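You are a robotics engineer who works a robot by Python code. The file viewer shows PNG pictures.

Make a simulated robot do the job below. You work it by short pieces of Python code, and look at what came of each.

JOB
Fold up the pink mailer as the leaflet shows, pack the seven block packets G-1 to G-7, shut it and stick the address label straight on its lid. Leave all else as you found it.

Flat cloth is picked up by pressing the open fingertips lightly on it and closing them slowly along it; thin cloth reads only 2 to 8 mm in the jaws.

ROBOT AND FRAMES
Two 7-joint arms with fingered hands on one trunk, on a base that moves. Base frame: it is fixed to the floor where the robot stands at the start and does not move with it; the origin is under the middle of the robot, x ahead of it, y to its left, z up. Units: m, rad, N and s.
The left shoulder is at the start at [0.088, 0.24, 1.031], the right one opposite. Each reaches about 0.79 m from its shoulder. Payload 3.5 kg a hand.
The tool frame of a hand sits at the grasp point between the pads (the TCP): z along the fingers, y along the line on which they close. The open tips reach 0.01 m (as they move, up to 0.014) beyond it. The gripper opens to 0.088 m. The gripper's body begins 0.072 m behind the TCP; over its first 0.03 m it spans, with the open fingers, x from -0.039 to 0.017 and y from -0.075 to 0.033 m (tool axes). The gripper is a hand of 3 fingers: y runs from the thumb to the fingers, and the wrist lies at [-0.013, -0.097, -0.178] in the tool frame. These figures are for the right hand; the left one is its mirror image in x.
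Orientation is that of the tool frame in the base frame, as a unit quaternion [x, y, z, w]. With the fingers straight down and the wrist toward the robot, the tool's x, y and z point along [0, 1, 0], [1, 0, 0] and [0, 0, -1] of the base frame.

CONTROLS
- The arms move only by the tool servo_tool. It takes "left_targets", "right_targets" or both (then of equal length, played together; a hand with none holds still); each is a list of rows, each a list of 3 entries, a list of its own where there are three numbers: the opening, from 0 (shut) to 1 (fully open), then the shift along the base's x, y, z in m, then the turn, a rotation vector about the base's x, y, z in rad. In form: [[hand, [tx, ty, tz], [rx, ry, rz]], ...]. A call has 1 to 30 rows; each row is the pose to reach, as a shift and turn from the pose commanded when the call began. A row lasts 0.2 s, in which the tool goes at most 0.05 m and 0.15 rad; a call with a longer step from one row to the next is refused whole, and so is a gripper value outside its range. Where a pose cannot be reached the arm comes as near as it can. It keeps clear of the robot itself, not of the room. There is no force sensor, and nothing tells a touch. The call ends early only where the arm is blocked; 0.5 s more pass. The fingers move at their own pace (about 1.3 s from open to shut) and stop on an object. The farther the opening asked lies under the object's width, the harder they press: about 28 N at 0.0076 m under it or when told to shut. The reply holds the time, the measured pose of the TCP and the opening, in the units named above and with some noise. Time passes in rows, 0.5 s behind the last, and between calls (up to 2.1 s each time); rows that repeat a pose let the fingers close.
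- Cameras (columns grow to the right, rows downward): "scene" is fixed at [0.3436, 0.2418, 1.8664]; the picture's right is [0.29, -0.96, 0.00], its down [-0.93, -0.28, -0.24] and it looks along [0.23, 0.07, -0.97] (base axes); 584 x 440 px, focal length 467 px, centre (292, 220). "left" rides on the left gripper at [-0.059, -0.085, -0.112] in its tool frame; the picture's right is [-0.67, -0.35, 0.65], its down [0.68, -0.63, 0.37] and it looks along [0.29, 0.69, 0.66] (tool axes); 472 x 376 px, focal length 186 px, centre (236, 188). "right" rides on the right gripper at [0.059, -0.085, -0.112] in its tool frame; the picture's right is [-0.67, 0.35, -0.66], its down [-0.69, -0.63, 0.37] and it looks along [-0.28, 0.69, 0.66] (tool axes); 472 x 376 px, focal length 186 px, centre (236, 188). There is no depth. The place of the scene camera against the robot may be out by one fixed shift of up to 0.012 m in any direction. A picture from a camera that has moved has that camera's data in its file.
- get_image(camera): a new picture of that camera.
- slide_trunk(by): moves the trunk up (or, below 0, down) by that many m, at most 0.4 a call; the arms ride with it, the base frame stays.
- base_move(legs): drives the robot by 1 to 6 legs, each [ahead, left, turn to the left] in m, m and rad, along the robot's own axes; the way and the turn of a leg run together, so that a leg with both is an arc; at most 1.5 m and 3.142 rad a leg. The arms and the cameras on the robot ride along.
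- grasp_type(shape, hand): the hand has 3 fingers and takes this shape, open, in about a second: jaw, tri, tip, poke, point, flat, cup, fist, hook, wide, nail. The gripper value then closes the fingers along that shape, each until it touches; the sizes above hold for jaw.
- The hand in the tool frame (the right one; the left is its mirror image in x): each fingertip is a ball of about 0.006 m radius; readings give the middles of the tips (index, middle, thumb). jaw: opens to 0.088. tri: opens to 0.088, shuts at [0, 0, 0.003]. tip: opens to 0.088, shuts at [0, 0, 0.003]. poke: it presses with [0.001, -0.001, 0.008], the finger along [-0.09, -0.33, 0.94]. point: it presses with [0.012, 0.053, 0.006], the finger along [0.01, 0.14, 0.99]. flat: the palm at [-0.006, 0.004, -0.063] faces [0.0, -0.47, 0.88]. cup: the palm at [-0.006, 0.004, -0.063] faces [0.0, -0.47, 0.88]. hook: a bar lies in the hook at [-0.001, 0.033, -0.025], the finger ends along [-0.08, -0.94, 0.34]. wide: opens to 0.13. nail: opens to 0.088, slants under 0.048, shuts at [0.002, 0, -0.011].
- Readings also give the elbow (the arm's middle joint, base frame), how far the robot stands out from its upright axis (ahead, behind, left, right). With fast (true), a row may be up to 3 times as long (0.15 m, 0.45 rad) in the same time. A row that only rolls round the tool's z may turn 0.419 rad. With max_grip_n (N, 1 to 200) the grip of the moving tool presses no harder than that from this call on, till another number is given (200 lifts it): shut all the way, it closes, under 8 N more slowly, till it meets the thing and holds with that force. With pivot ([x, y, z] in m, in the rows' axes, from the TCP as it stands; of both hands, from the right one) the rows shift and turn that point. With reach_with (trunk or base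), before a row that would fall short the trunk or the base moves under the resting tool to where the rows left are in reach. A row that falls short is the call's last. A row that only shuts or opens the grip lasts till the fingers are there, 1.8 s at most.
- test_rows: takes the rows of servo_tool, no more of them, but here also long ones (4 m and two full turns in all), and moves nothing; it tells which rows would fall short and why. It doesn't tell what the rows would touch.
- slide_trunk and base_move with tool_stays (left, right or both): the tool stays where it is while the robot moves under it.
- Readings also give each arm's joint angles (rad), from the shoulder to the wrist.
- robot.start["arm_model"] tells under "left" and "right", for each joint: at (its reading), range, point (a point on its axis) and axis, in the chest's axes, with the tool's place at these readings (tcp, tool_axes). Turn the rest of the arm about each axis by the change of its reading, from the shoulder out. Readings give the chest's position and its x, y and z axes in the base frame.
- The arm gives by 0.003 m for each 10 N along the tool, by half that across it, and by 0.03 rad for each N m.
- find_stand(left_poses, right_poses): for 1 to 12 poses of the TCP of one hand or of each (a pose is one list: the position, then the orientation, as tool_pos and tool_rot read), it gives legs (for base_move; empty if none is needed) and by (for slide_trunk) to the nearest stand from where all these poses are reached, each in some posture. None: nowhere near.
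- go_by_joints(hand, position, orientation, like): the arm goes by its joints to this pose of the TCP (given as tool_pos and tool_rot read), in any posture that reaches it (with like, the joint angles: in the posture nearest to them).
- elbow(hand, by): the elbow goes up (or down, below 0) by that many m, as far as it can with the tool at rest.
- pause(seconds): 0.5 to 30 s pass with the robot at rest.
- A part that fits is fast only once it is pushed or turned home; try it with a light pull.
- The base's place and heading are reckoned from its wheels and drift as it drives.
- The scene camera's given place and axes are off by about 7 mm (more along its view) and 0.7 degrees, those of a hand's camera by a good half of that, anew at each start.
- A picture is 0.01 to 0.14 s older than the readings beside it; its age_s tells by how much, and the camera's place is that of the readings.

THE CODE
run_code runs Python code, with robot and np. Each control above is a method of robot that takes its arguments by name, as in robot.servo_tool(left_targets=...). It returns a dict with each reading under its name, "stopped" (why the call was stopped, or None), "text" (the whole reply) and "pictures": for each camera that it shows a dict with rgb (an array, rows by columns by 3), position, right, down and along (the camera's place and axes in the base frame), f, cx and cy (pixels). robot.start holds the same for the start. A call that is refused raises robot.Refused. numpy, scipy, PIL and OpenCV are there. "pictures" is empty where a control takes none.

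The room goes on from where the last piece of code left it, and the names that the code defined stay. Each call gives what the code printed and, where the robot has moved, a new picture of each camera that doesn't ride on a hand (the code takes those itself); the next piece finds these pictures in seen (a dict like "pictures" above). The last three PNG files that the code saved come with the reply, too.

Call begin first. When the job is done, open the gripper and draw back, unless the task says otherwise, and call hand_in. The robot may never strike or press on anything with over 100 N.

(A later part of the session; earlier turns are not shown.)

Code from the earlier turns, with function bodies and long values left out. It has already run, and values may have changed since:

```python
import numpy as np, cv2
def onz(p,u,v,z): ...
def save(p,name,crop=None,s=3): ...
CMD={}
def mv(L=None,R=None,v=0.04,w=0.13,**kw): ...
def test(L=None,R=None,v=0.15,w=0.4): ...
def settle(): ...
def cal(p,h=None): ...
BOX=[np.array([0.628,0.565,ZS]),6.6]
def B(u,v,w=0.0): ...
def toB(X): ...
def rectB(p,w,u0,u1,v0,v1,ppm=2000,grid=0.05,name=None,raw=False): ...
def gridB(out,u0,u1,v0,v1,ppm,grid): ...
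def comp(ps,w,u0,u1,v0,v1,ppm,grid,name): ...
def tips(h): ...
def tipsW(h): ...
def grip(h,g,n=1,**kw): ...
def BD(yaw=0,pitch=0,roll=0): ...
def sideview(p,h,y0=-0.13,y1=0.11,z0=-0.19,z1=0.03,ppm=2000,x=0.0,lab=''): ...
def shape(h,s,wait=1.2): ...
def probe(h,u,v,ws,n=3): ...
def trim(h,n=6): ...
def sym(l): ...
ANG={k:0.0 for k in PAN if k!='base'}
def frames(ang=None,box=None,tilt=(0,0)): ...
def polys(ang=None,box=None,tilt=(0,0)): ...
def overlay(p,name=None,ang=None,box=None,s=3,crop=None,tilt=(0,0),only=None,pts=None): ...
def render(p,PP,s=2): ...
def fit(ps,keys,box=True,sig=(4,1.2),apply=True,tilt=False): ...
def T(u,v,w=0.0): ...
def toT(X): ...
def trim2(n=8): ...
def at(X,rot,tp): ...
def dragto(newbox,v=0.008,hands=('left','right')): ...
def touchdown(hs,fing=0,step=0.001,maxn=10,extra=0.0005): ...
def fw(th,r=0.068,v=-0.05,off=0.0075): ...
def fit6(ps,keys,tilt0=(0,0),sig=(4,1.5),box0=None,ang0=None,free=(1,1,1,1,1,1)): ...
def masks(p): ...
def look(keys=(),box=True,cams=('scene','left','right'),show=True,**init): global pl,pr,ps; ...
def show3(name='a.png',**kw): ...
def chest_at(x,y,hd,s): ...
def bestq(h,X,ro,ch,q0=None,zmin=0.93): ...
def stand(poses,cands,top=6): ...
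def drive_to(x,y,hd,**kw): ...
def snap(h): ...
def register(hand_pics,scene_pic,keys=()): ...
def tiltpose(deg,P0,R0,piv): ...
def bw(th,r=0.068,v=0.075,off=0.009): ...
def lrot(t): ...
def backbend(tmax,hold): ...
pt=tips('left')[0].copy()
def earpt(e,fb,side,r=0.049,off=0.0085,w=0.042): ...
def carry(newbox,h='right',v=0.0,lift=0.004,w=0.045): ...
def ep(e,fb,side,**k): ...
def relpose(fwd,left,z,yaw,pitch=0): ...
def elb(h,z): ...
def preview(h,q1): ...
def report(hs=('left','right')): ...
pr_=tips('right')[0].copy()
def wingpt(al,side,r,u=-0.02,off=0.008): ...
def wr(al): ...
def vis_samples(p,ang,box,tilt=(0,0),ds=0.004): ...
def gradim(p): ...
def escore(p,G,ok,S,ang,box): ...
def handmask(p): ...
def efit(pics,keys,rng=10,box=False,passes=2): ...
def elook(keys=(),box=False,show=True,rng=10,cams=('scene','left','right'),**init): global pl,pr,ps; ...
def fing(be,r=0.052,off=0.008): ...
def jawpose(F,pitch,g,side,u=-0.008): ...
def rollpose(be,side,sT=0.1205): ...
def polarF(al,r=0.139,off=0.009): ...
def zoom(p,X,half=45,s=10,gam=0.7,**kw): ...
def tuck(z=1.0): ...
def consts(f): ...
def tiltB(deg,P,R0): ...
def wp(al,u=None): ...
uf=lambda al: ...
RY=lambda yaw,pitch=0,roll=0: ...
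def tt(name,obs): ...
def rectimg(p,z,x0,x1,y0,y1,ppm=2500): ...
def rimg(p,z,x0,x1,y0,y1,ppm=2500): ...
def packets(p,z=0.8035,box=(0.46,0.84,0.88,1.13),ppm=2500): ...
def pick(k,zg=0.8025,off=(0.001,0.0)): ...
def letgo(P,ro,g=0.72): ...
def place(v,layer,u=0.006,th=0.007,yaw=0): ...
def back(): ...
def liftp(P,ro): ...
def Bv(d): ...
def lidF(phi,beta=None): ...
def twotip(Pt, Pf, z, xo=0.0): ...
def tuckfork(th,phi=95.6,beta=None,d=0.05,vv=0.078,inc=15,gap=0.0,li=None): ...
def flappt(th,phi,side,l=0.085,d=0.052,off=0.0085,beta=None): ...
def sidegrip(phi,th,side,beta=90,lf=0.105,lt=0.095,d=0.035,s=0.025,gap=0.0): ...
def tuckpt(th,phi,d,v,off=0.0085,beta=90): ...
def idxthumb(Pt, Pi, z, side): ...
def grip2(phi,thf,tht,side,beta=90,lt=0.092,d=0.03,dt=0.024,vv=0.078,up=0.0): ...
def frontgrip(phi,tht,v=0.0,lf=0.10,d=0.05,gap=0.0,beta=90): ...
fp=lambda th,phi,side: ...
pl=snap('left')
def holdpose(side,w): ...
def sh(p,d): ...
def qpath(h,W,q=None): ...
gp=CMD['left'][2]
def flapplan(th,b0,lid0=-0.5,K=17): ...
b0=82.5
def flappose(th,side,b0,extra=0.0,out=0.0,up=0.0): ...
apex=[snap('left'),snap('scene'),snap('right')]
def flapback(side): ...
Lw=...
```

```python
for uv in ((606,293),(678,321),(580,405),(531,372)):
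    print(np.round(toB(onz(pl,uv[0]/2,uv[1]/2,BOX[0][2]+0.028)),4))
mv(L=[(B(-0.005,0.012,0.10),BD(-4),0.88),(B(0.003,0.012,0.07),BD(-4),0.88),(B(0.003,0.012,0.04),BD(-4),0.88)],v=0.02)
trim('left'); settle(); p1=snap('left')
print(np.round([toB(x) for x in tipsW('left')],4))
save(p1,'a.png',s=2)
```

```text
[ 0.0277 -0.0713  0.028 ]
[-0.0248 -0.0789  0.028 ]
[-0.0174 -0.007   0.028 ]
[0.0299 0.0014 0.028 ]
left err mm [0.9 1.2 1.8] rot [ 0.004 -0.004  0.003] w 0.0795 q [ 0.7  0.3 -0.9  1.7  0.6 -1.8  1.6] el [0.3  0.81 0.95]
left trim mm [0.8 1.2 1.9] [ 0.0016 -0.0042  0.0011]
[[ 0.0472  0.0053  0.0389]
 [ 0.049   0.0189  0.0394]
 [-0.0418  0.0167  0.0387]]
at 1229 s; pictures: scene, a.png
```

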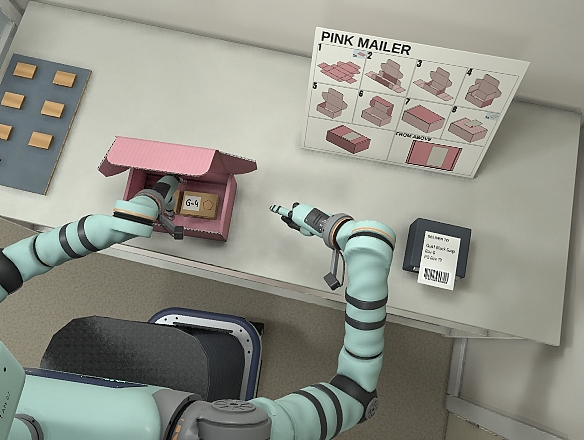

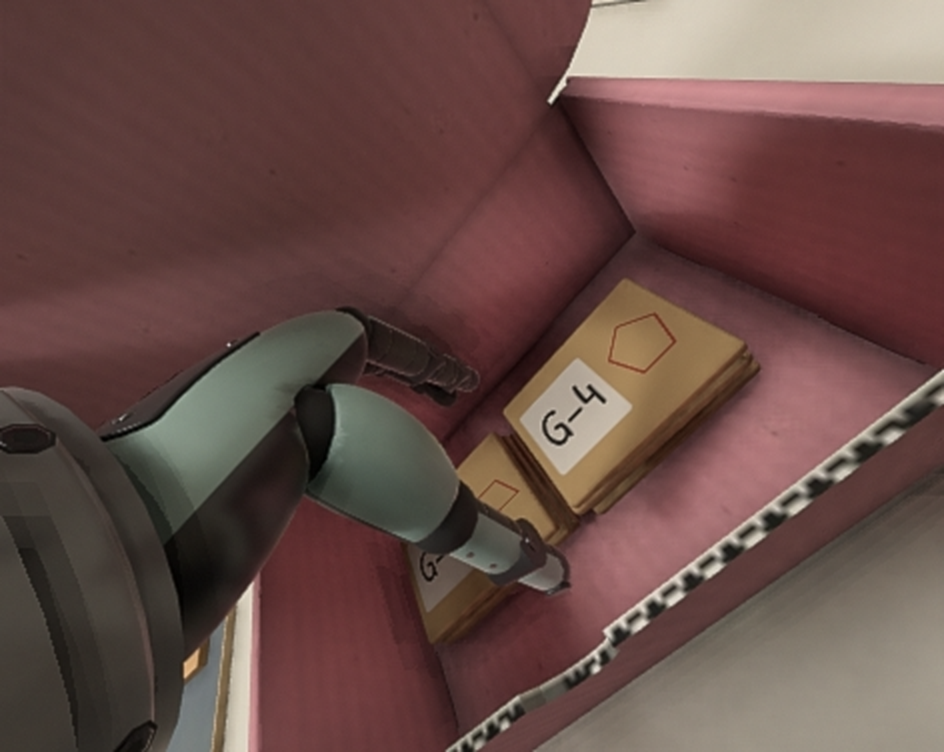

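```python
BOX[0]=np.array([0.5592,0.5612,0.7835])
mv(L=[(B(0.003,0.012,0.014),BD(-4),0.88)],v=0.01,quiet=True)
mv(L=[(B(0.003,0.012,0.003),BD(-4),0.88)],v=0.004)
print(np.round([toB(x) for x in tipsW('left')],4))
print(tips('right')); gp=CMD['right'][2]; b0=89.5
Rw=[flappose(0,-1,b0,-0.02,0.05,0.05),flappose(0,-1,b0,0.013,0.04,0.045),flappose(0,-1,b0,0.011,0.0,0.0)]
test(R=Rw+[flappose(t,-1,b0) for t in (0,10,20,35,60,80,97)])
mv(R=Rw,v=0.02); trim('right')
mv(R=[flappose(t,-1,b0)+(2,) for t in (0,5,10,16,22,28,35,42)],v=0.01)
elook(('back','lid','duR'),rng=12,duR=42,back=90,lid=12)
```

```text
left err mm [ 1.2 -0.8  4.9] rot [ 0.002 -0.015 -0.   ] w 0.0788 q [ 0.7  0.3 -1.   1.7  0.5 -1.7  1.6] el [0.29 0.81 0.95]
[[ 0.0458  0.003   0.003 ]
 [ 0.0488  0.017   0.0063]
 [-0.0416  0.0136  0.0055]]
[[ 0.012   0.0521  0.0001]
 [-0.0077 -0.0058 -0.0484]
 [ 0.0154  0.0257 -0.0236]]
11 rows: every row is in reach
right fingertips at the last pose, as now bent (base frame): [[0.594, 0.464, 0.933], [0.617, 0.39, 0.948], [0.592, 0.429, 0.941]]
right err mm [ 0.3  1.8 -0.5] rot [0.001 0.    0.002] w 0.0001 q [ 0.8  0.5 -0.1  1.   2.1 -2.  -0.6] el [0.43 0.2  1.03]
right trim mm [ 0.2  1.8 -0.3] [ 0.0007 -0.0015  0.0017]
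right err mm [ 0.   0.  -0.6] rot [ 0.001  0.001 -0.005] w 0.0805 q [ 0.5  0.5  0.1  1.4  2.2 -1.9 -0.6] el [0.36 0.17 0.96]
efit {'back': 89.5, 'lid': 11.5, 'duR': 43.0} [0.5592 0.5612 0.7835] 8.15
at 1242 s; pictures: scene, a.png
```

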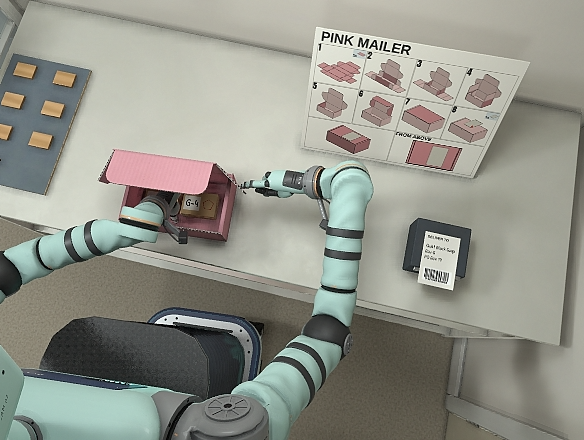

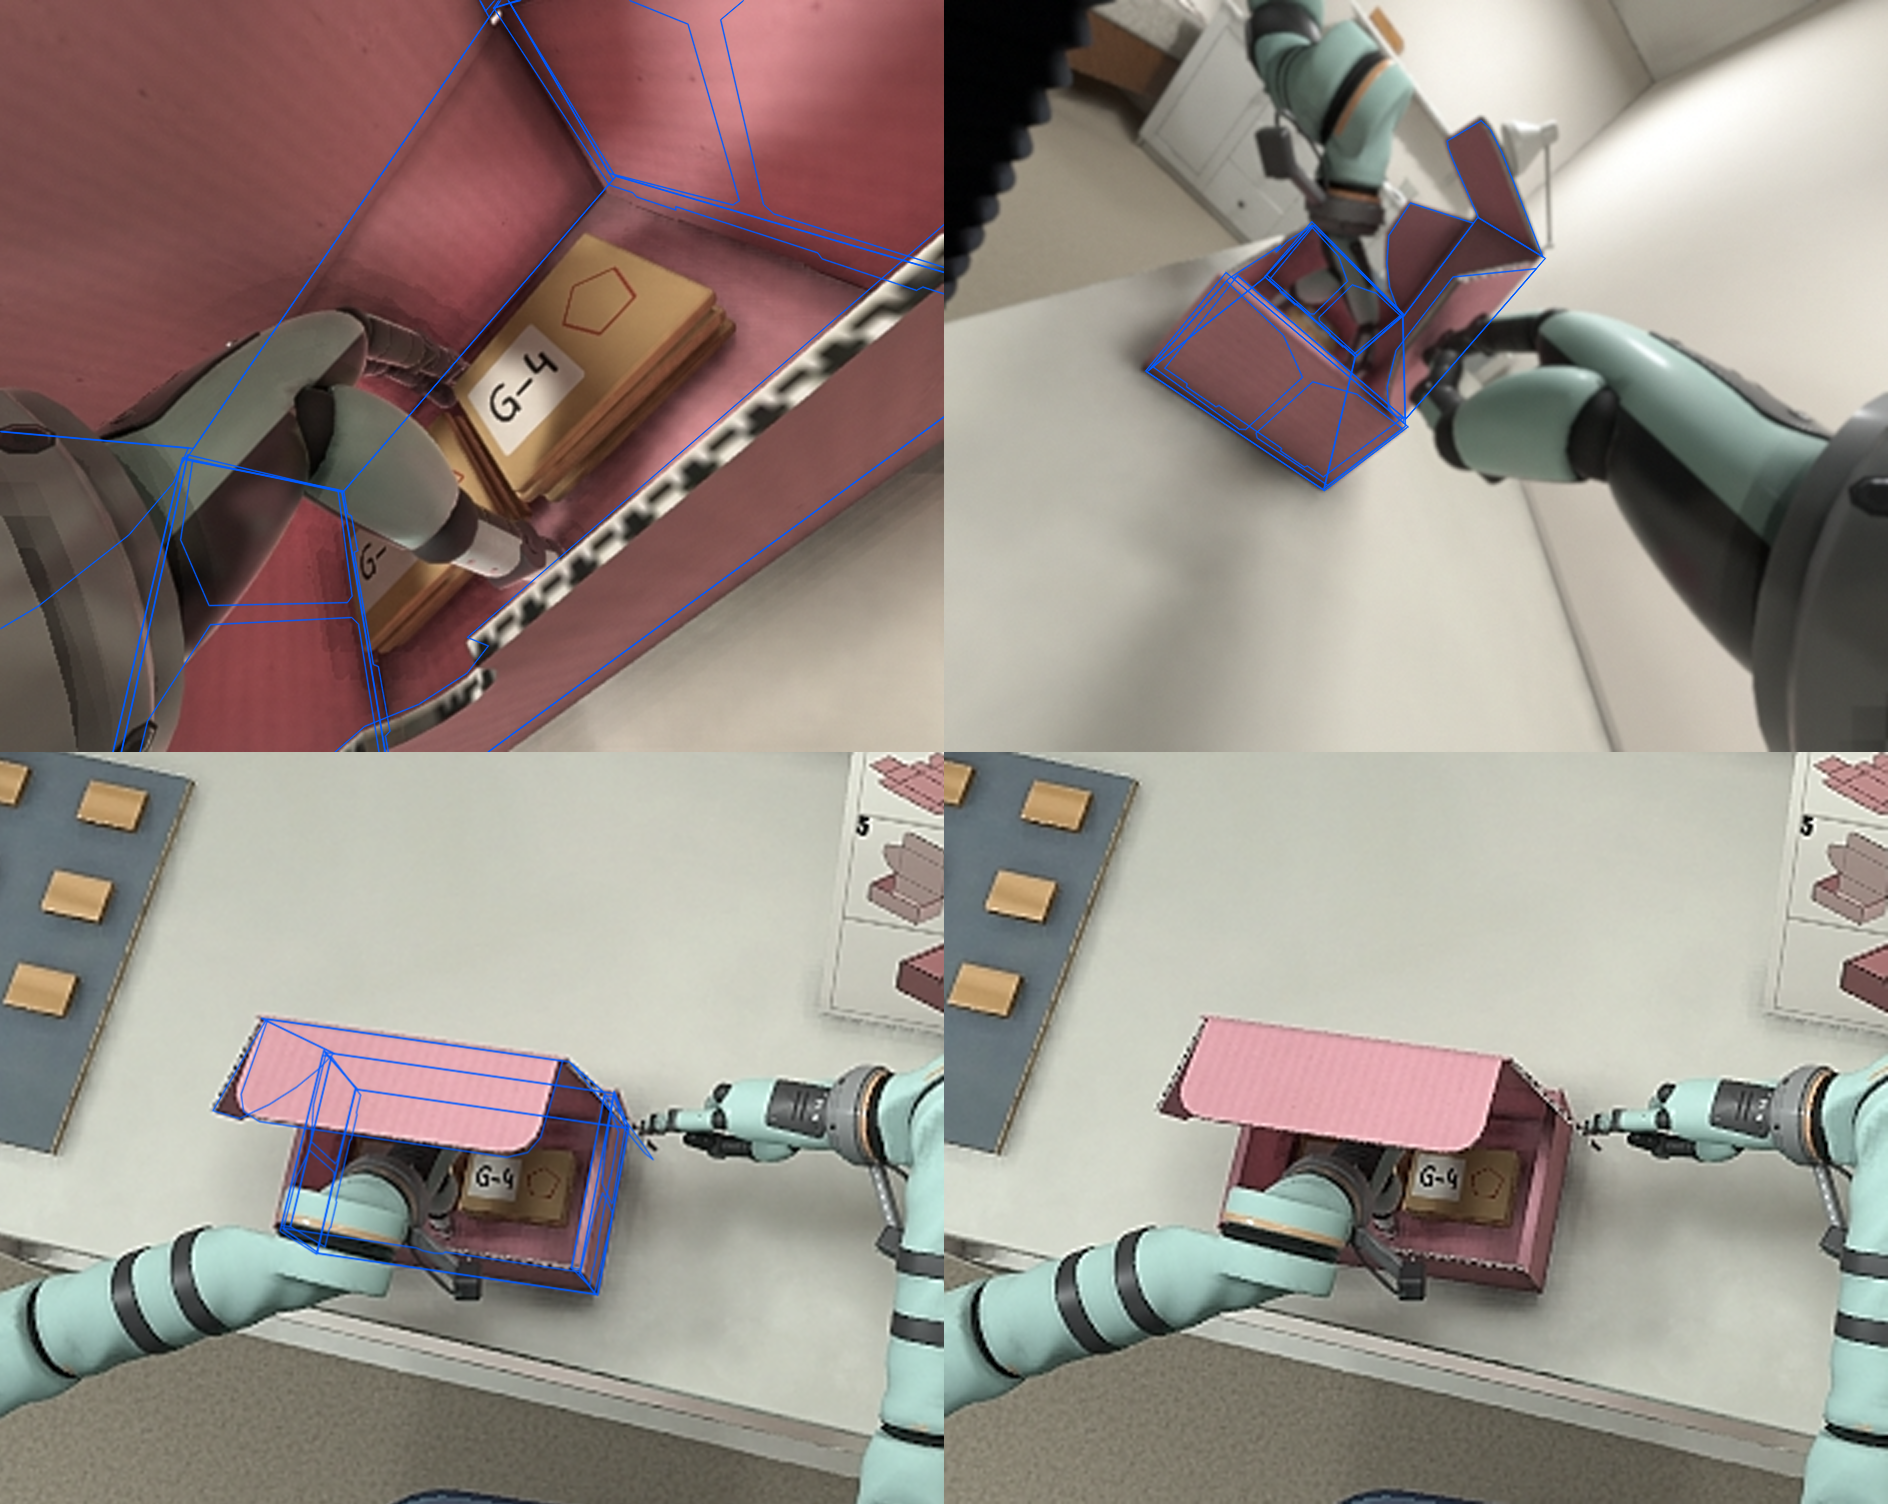

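```python
mv(R=[flappose(t,-1,b0)+(2,) for t in (50,58,66,74,82,90,97)],v=0.012,quiet=True)
apex=[snap('left'),snap('scene'),snap('right')]
mv(R=flapback(-1),v=0.02,quiet=True)
ANG.update(duR=97,back=88,lid=1); efit(apex,['duR','lid','back'],rng=8)
mv(L=[(B(0.003,0.012,0.014),BD(-4),0.88)],v=0.005,quiet=True)
mv(L=[(B(0.003,0.012,0.07),BD(-4),0.88),(B(-0.005,0.012,0.10),BD(-4),0.88),(B(-0.065,0.03,0.118),BD(-8),0.7),(B(-0.085,0.12,0.125),BD(-30),0.6),(B(-0.04,0.24,0.16),BD(-70,-25),0.8)],v=0.025)
shape('right','jaw')
trim2()
elook(('back','lid','duL','duR','tuck'),box=True,rng=8,duR=60,back=89.5,lid=0)
print(ANG)
```

```text
efit {'duR': 99.5, 'lid': 0.5, 'back': 88.5} [0.5592 0.5612 0.7835] 8.15
left err mm [ 0.4  0.2 -1.8] rot [-0.    -0.002  0.006] w 0.0705 q [ 0.2  1.  -0.2  1.9  2.2 -1.2 -0.6] el [0.14 1.   1.03]
left trim [ 0.5 -0.1 -2. ] [-0.0006  0.0003  0.0055]
right trim [0.2 0.8 1.1] [ 0.0022  0.002  -0.0041]
efit {'back': 89.0, 'lid': 0.0, 'duL': 63.0, 'duR': 61.5, 'tuck': 67.0} [0.5583 0.5606 0.7835] 8.15
{'front': np.float64(90.5), 'back': np.float64(89.0), 'lid': np.float64(0.0), 'tuck': np.float64(67.0), 'outL': 91, 'spL': 90, 'inL': 90, 'feL': 89, 'beL': 89, 'duL': np.float64(63.0), 'outR': np.float64(91.0), 'spR': 90, 'inR': 90, 'feR': np.float64(87.76586139848405), 'beR': np.float64(89.03912467605637), 'duR': np.float64(61.5)}
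at 1260 s; pictures: scene, a.png
```

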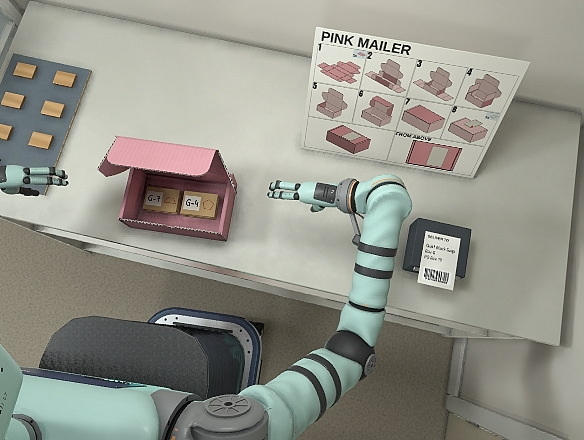

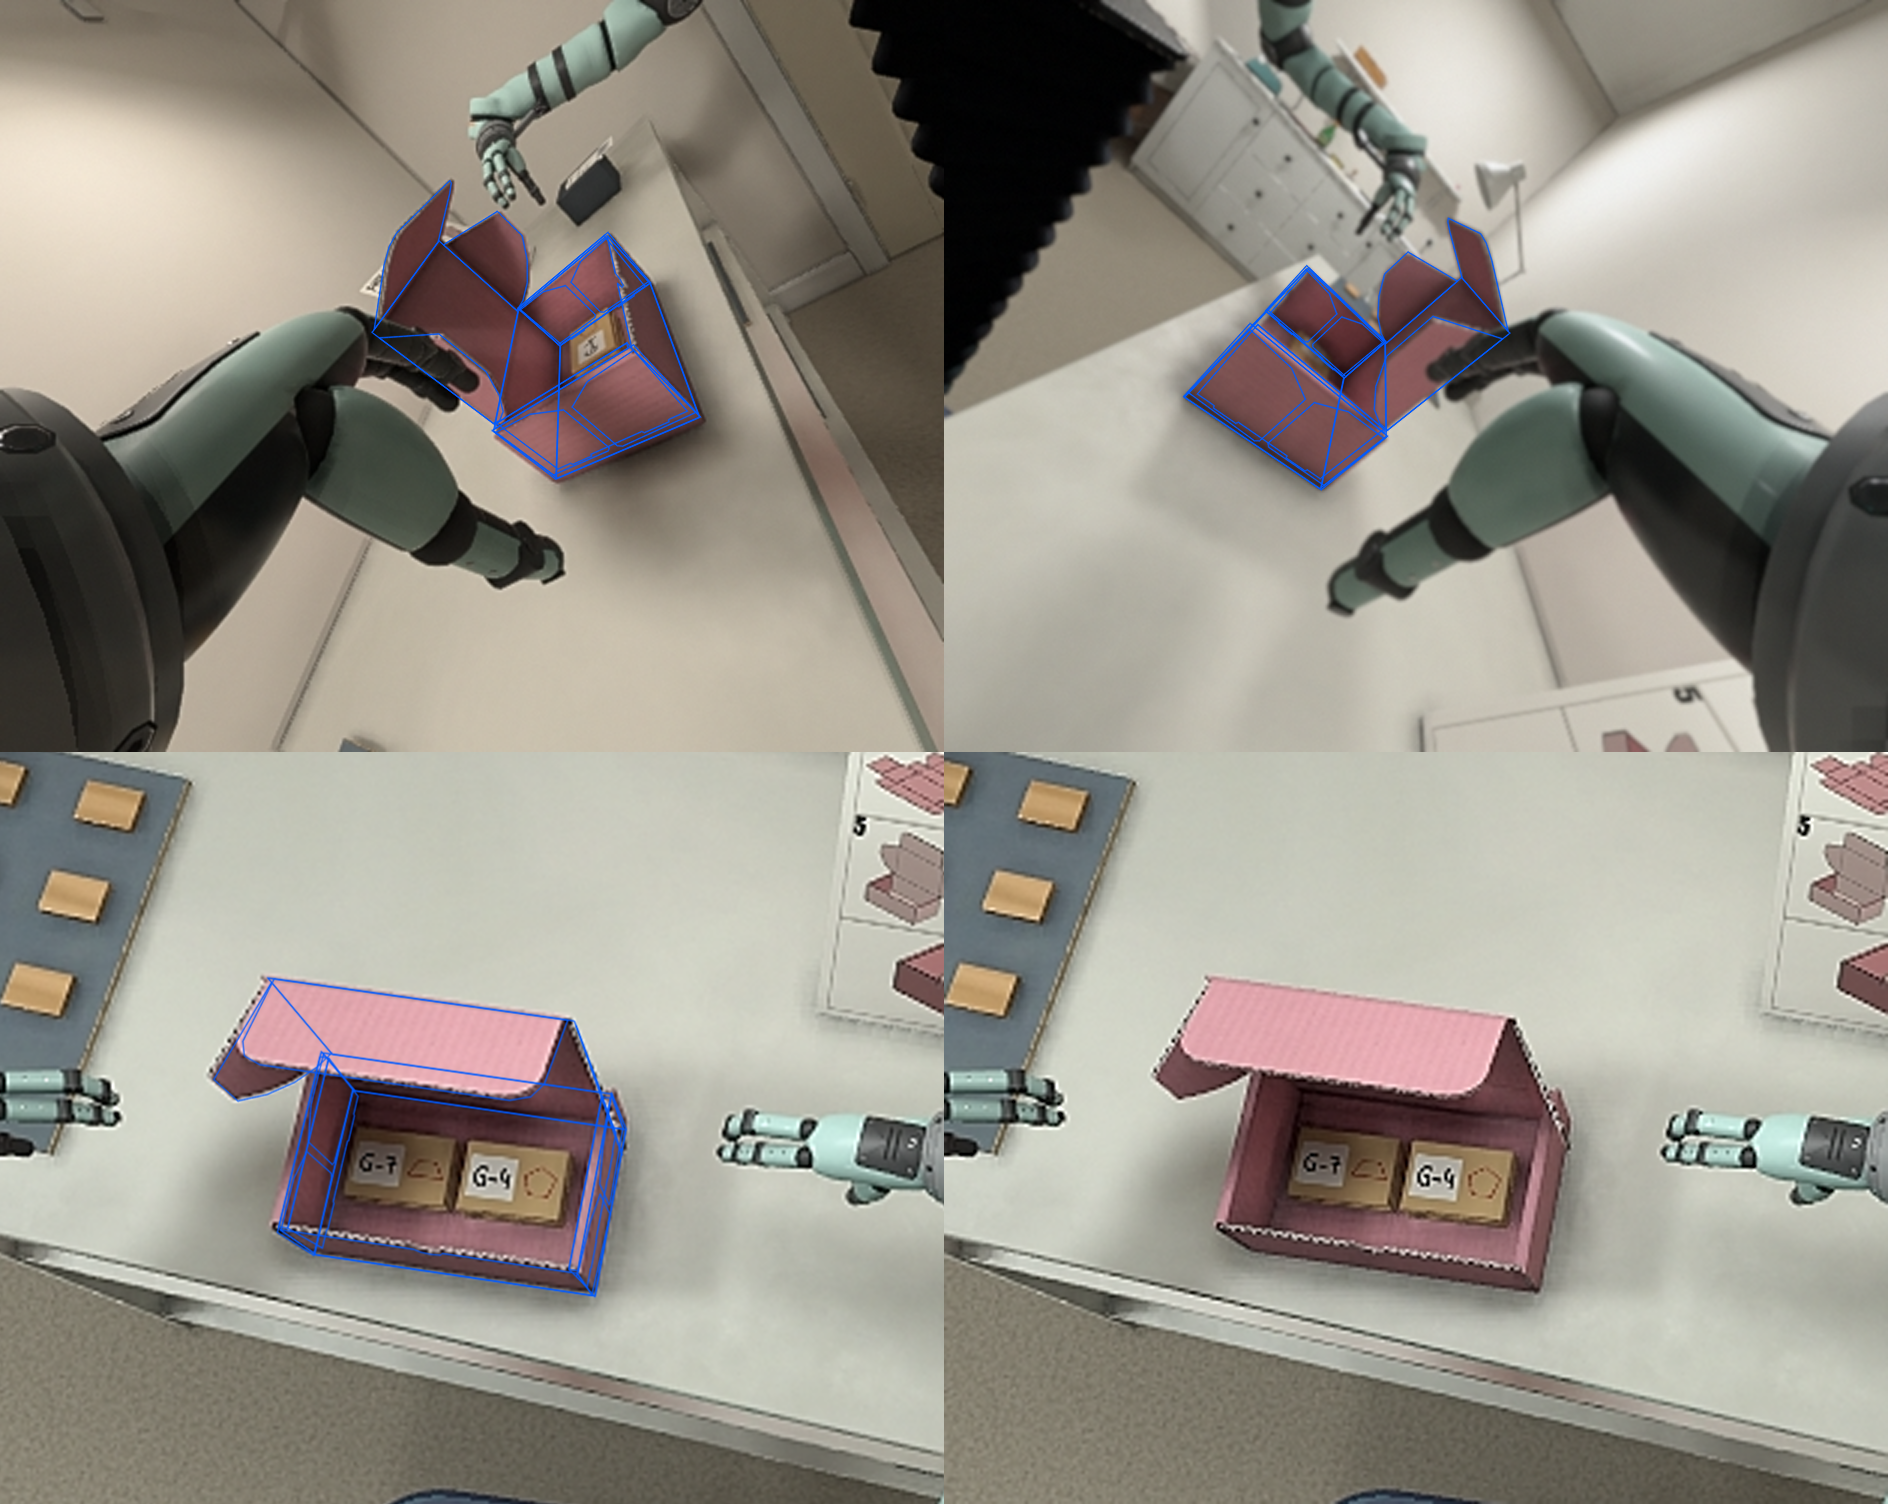

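```python
BOX[0]=np.array([0.5586,0.5620,0.7835])
def G2(phi,thf,tht,up=0.0,beta=90,**k):
    k.setdefault('d',0.036)
    return [grip2(phi,thf,tht,s,beta,up=up,**k) for s in (1,-1)]
g0=G2(91,52,67,up=0.008,beta=89)
pre=[sh(g0[0],[0,0.06,0.01]),sh(g0[1],[0,-0.06,0.01])]
seq=[G2(91,t,67,up=0.002,beta=89) for t in (62,72,82,91,98)]+[G2(p,98,float(np.interp(p,(70,91),(82,72)))) for p in range(90,41,-6)]
test(L=[pre[0],g0[0]]+[s[0] for s in seq]); test(R=[pre[1],g0[1]]+[s[1] for s in seq])
print([round(s[0][2],2) for s in seq])
mv(L=[pre[0]],R=[pre[1]],v=0.03); trim2()
mv(L=[g0[0]],R=[g0[1]],v=0.015)
for h in ('left','right'): print(np.round([toB(x) for x in tipsW(h)],4))
elook()
```

```text
17 rows: every row is in reach
left fingertips at the last pose, as now bent (base frame): [[0.488, 0.625, 0.955], [0.501, 0.627, 0.962], [0.522, 0.667, 0.892]]
17 rows: every row is in reach
right fingertips at the last pose, as now bent (base frame): [[0.506, 0.483, 0.959], [0.518, 0.486, 0.966], [0.559, 0.445, 0.884]]
[0.74, 0.71, 0.69, 0.66, 0.64, 0.6, 0.58, 0.57, 0.56, 0.55, 0.55, 0.55, 0.55, 0.55]
left err mm [-0.6  0.6  2.7] rot [-0.002 -0.003 -0.003] w 0.072 q [ 0.7  0.6 -0.2  1.2  2.7 -1.7 -0.7] el [0.29 0.92 1.01]
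right err mm [ 0.9  0.3 -2.3] rot [-0.001 -0.004  0.002] w 0.0729 q [ 0.7  0.5  0.1  1.2  2.6 -2.  -0.5] el [0.4  0.19 0.99]
left trim [-0.4  0.7  2.5] [-0.0027 -0.0023 -0.0053]
right trim [ 1.2  0.4 -2.5] [-0.0012 -0.0038  0.0023]
left err mm [-1.7 -2.3 -1.5] rot [-0.003 -0.002 -0.005] w 0.072 q [ 0.7  0.5 -0.2  1.3  2.5 -1.6 -0.7] el [0.3  0.88 0.99]
right err mm [-0.6 -0.1  0.5] rot [ 0.002 -0.005  0.004] w 0.0729 q [ 0.7  0.4  0.   1.3  2.5 -1.8 -0.5] el [0.39 0.22 0.98]
[[0.0547 0.0763 0.2385]
 [0.0684 0.075  0.2358]
 [0.0464 0.1282 0.1714]]
[[ 0.0565 -0.0772  0.2393]
 [ 0.0693 -0.0782  0.2377]
 [ 0.048  -0.1312  0.1738]]
efit {} [0.5586 0.562  0.7835] 8.15
at 1269 s; pictures: scene, a.png
```

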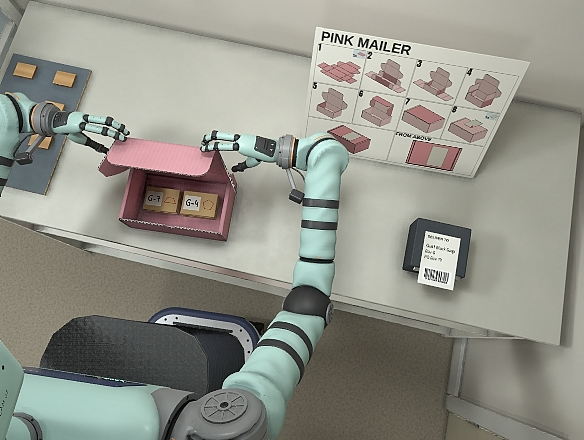

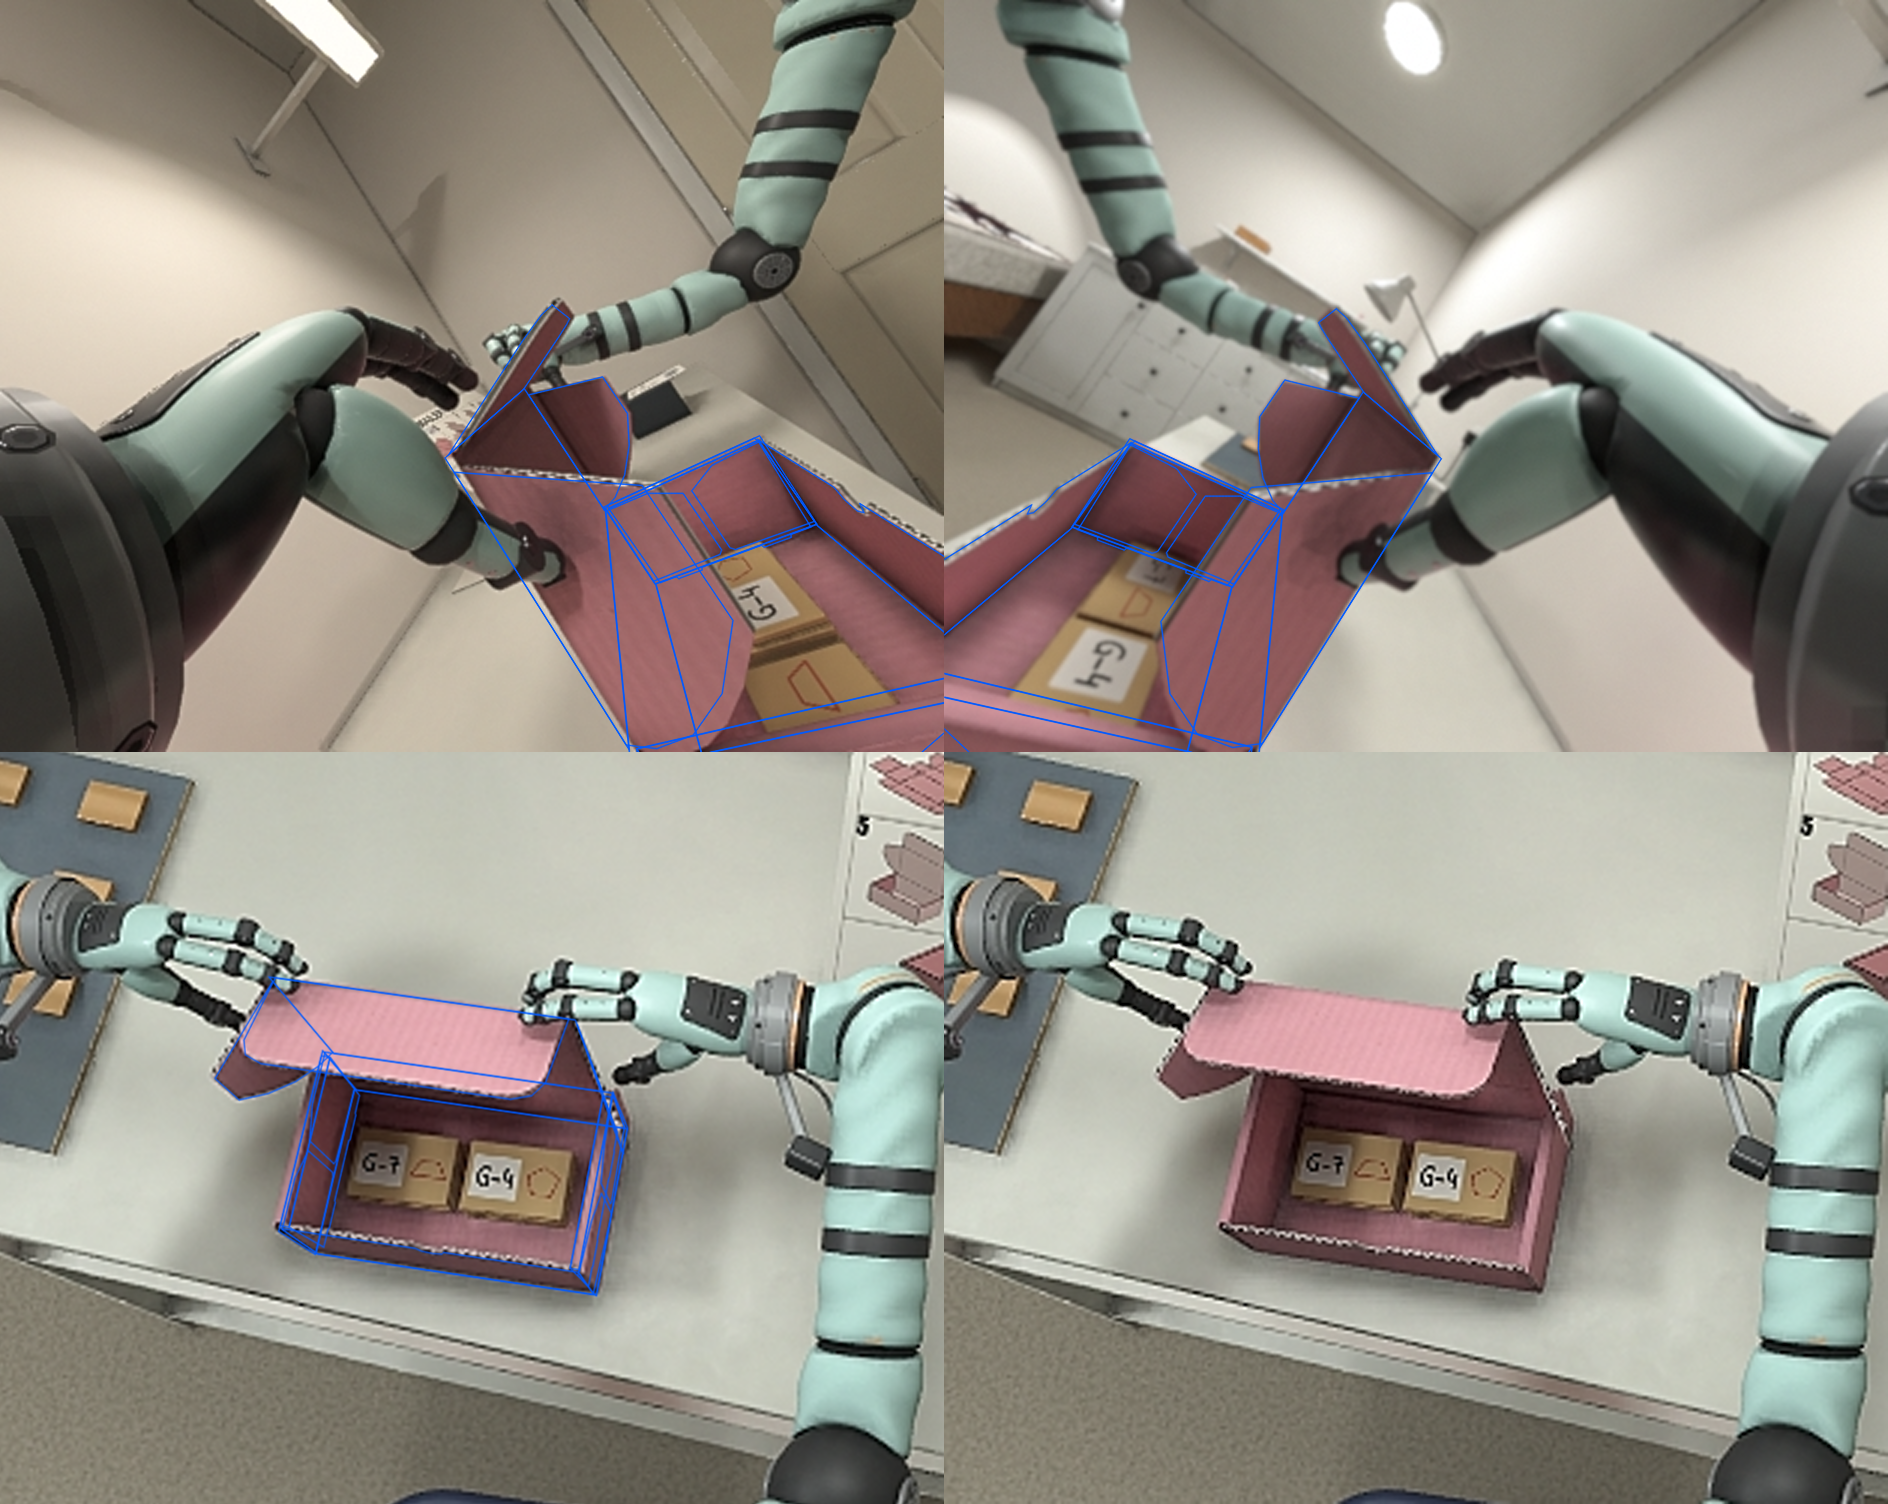

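```python
def mv2(S,n=2,**k): return mv(L=[s[0]+(n,) for s in S],R=[s[1]+(n,) for s in S],**k)
S=[G2(91,t,67,up=0.002,beta=89) for t in (60,70,80,89,97)]+[G2(p,97,float(np.interp(p,(70,91),(82,72)))) for p in (90,86,82,78)]
mv2(S,v=0.01)
elook(('lid','duL','duR','tuck','back'),box=True,rng=8,duL=96,duR=96,lid=12,back=90,tuck=76)
```

```text
left err mm [-0.1 -1.3 -0.3] rot [0.002 0.002 0.004] w 0.0492 q [ 0.5  0.4 -0.1  1.4  2.6 -1.6 -0.8] el [0.26 0.86 0.94]
right err mm [-2.1 -1.9  0.6] rot [-0.003 -0.    -0.001] w 0.0512 q [ 0.5  0.2  0.1  1.4  2.5 -1.8 -0.6] el [0.34 0.24 0.93]
efit {'lid': 14.0, 'duL': 93.5, 'duR': 90.5, 'tuck': 67.5, 'back': 90.0} [0.5545 0.5589 0.7835] 8.0
at 1273 s; pictures: scene, a.png
```

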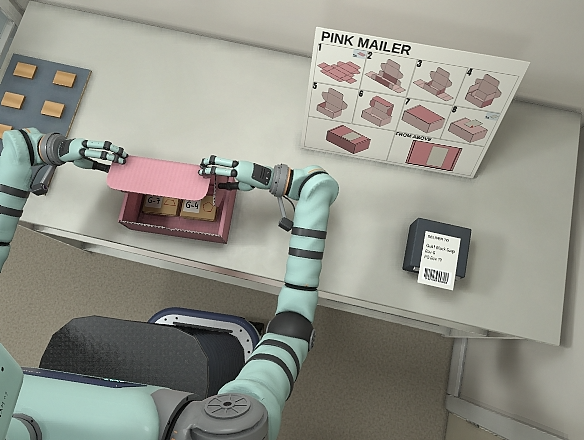

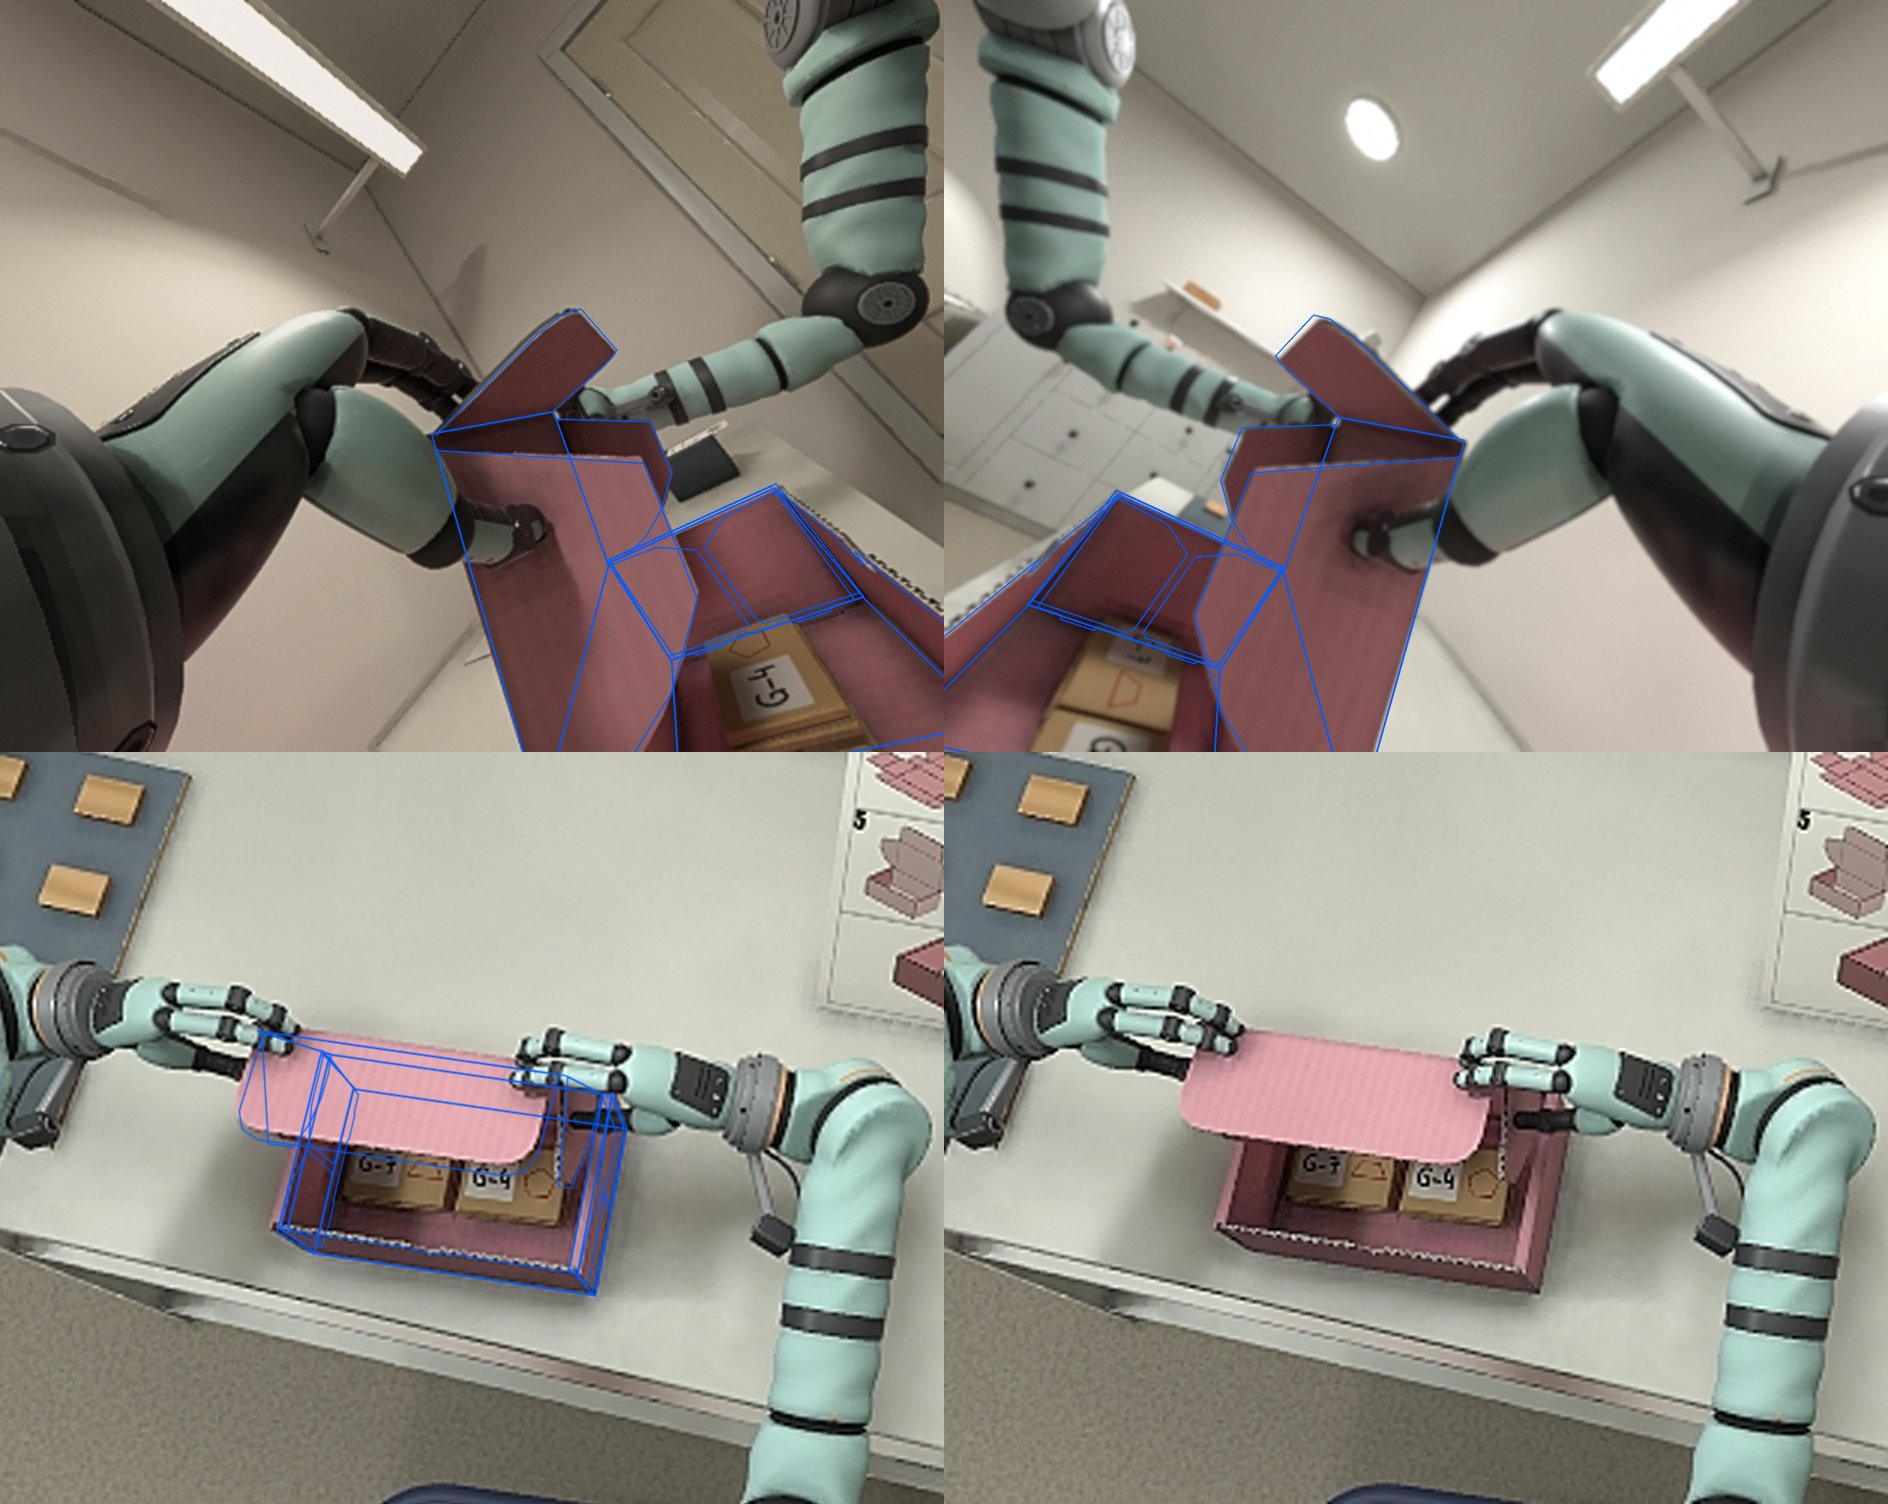

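```python
BOX[0]=np.array([0.5555,0.5615,0.7835]); BOX[1]=8.1
ANG['lid']=12
S=[G2(p,98,82,up=-0.002) for p in (77,73,69,65,61,58)]
mv2(S,v=0.01)
for h in ('left','right'): print(np.round([toB(x) for x in tipsW(h)],4))
elook(('lid','duL','duR','tuck'),box=False,rng=8,duL=95,duR=95,lid=32,back=90,tuck=78)
```

```text
left err mm [-2.1  0.3 -0.6] rot [-0.002  0.002  0.002] w 0.0448 q [ 0.4  0.3 -0.1  1.5  2.6 -1.7 -1.1] el [0.22 0.85 0.92]
right err mm [-2. -2.  3.] rot [ 0.002 -0.001 -0.001] w 0.0356 q [ 0.4  0.2  0.1  1.5  2.6 -1.9 -0.9] el [0.31 0.23 0.92]
[[-0.0292  0.0779  0.1892]
 [-0.0154  0.0771  0.1928]
 [-0.0136  0.1064  0.1412]]
[[-0.029  -0.0812  0.1883]
 [-0.014  -0.0799  0.1923]
 [-0.015  -0.1057  0.1478]]
efit {'lid': 35.0, 'duL': 106.0, 'duR': 88.5, 'tuck': 77.0} [0.5555 0.5615 0.7835] 8.1
at 1277 s; pictures: scene, a.png
```

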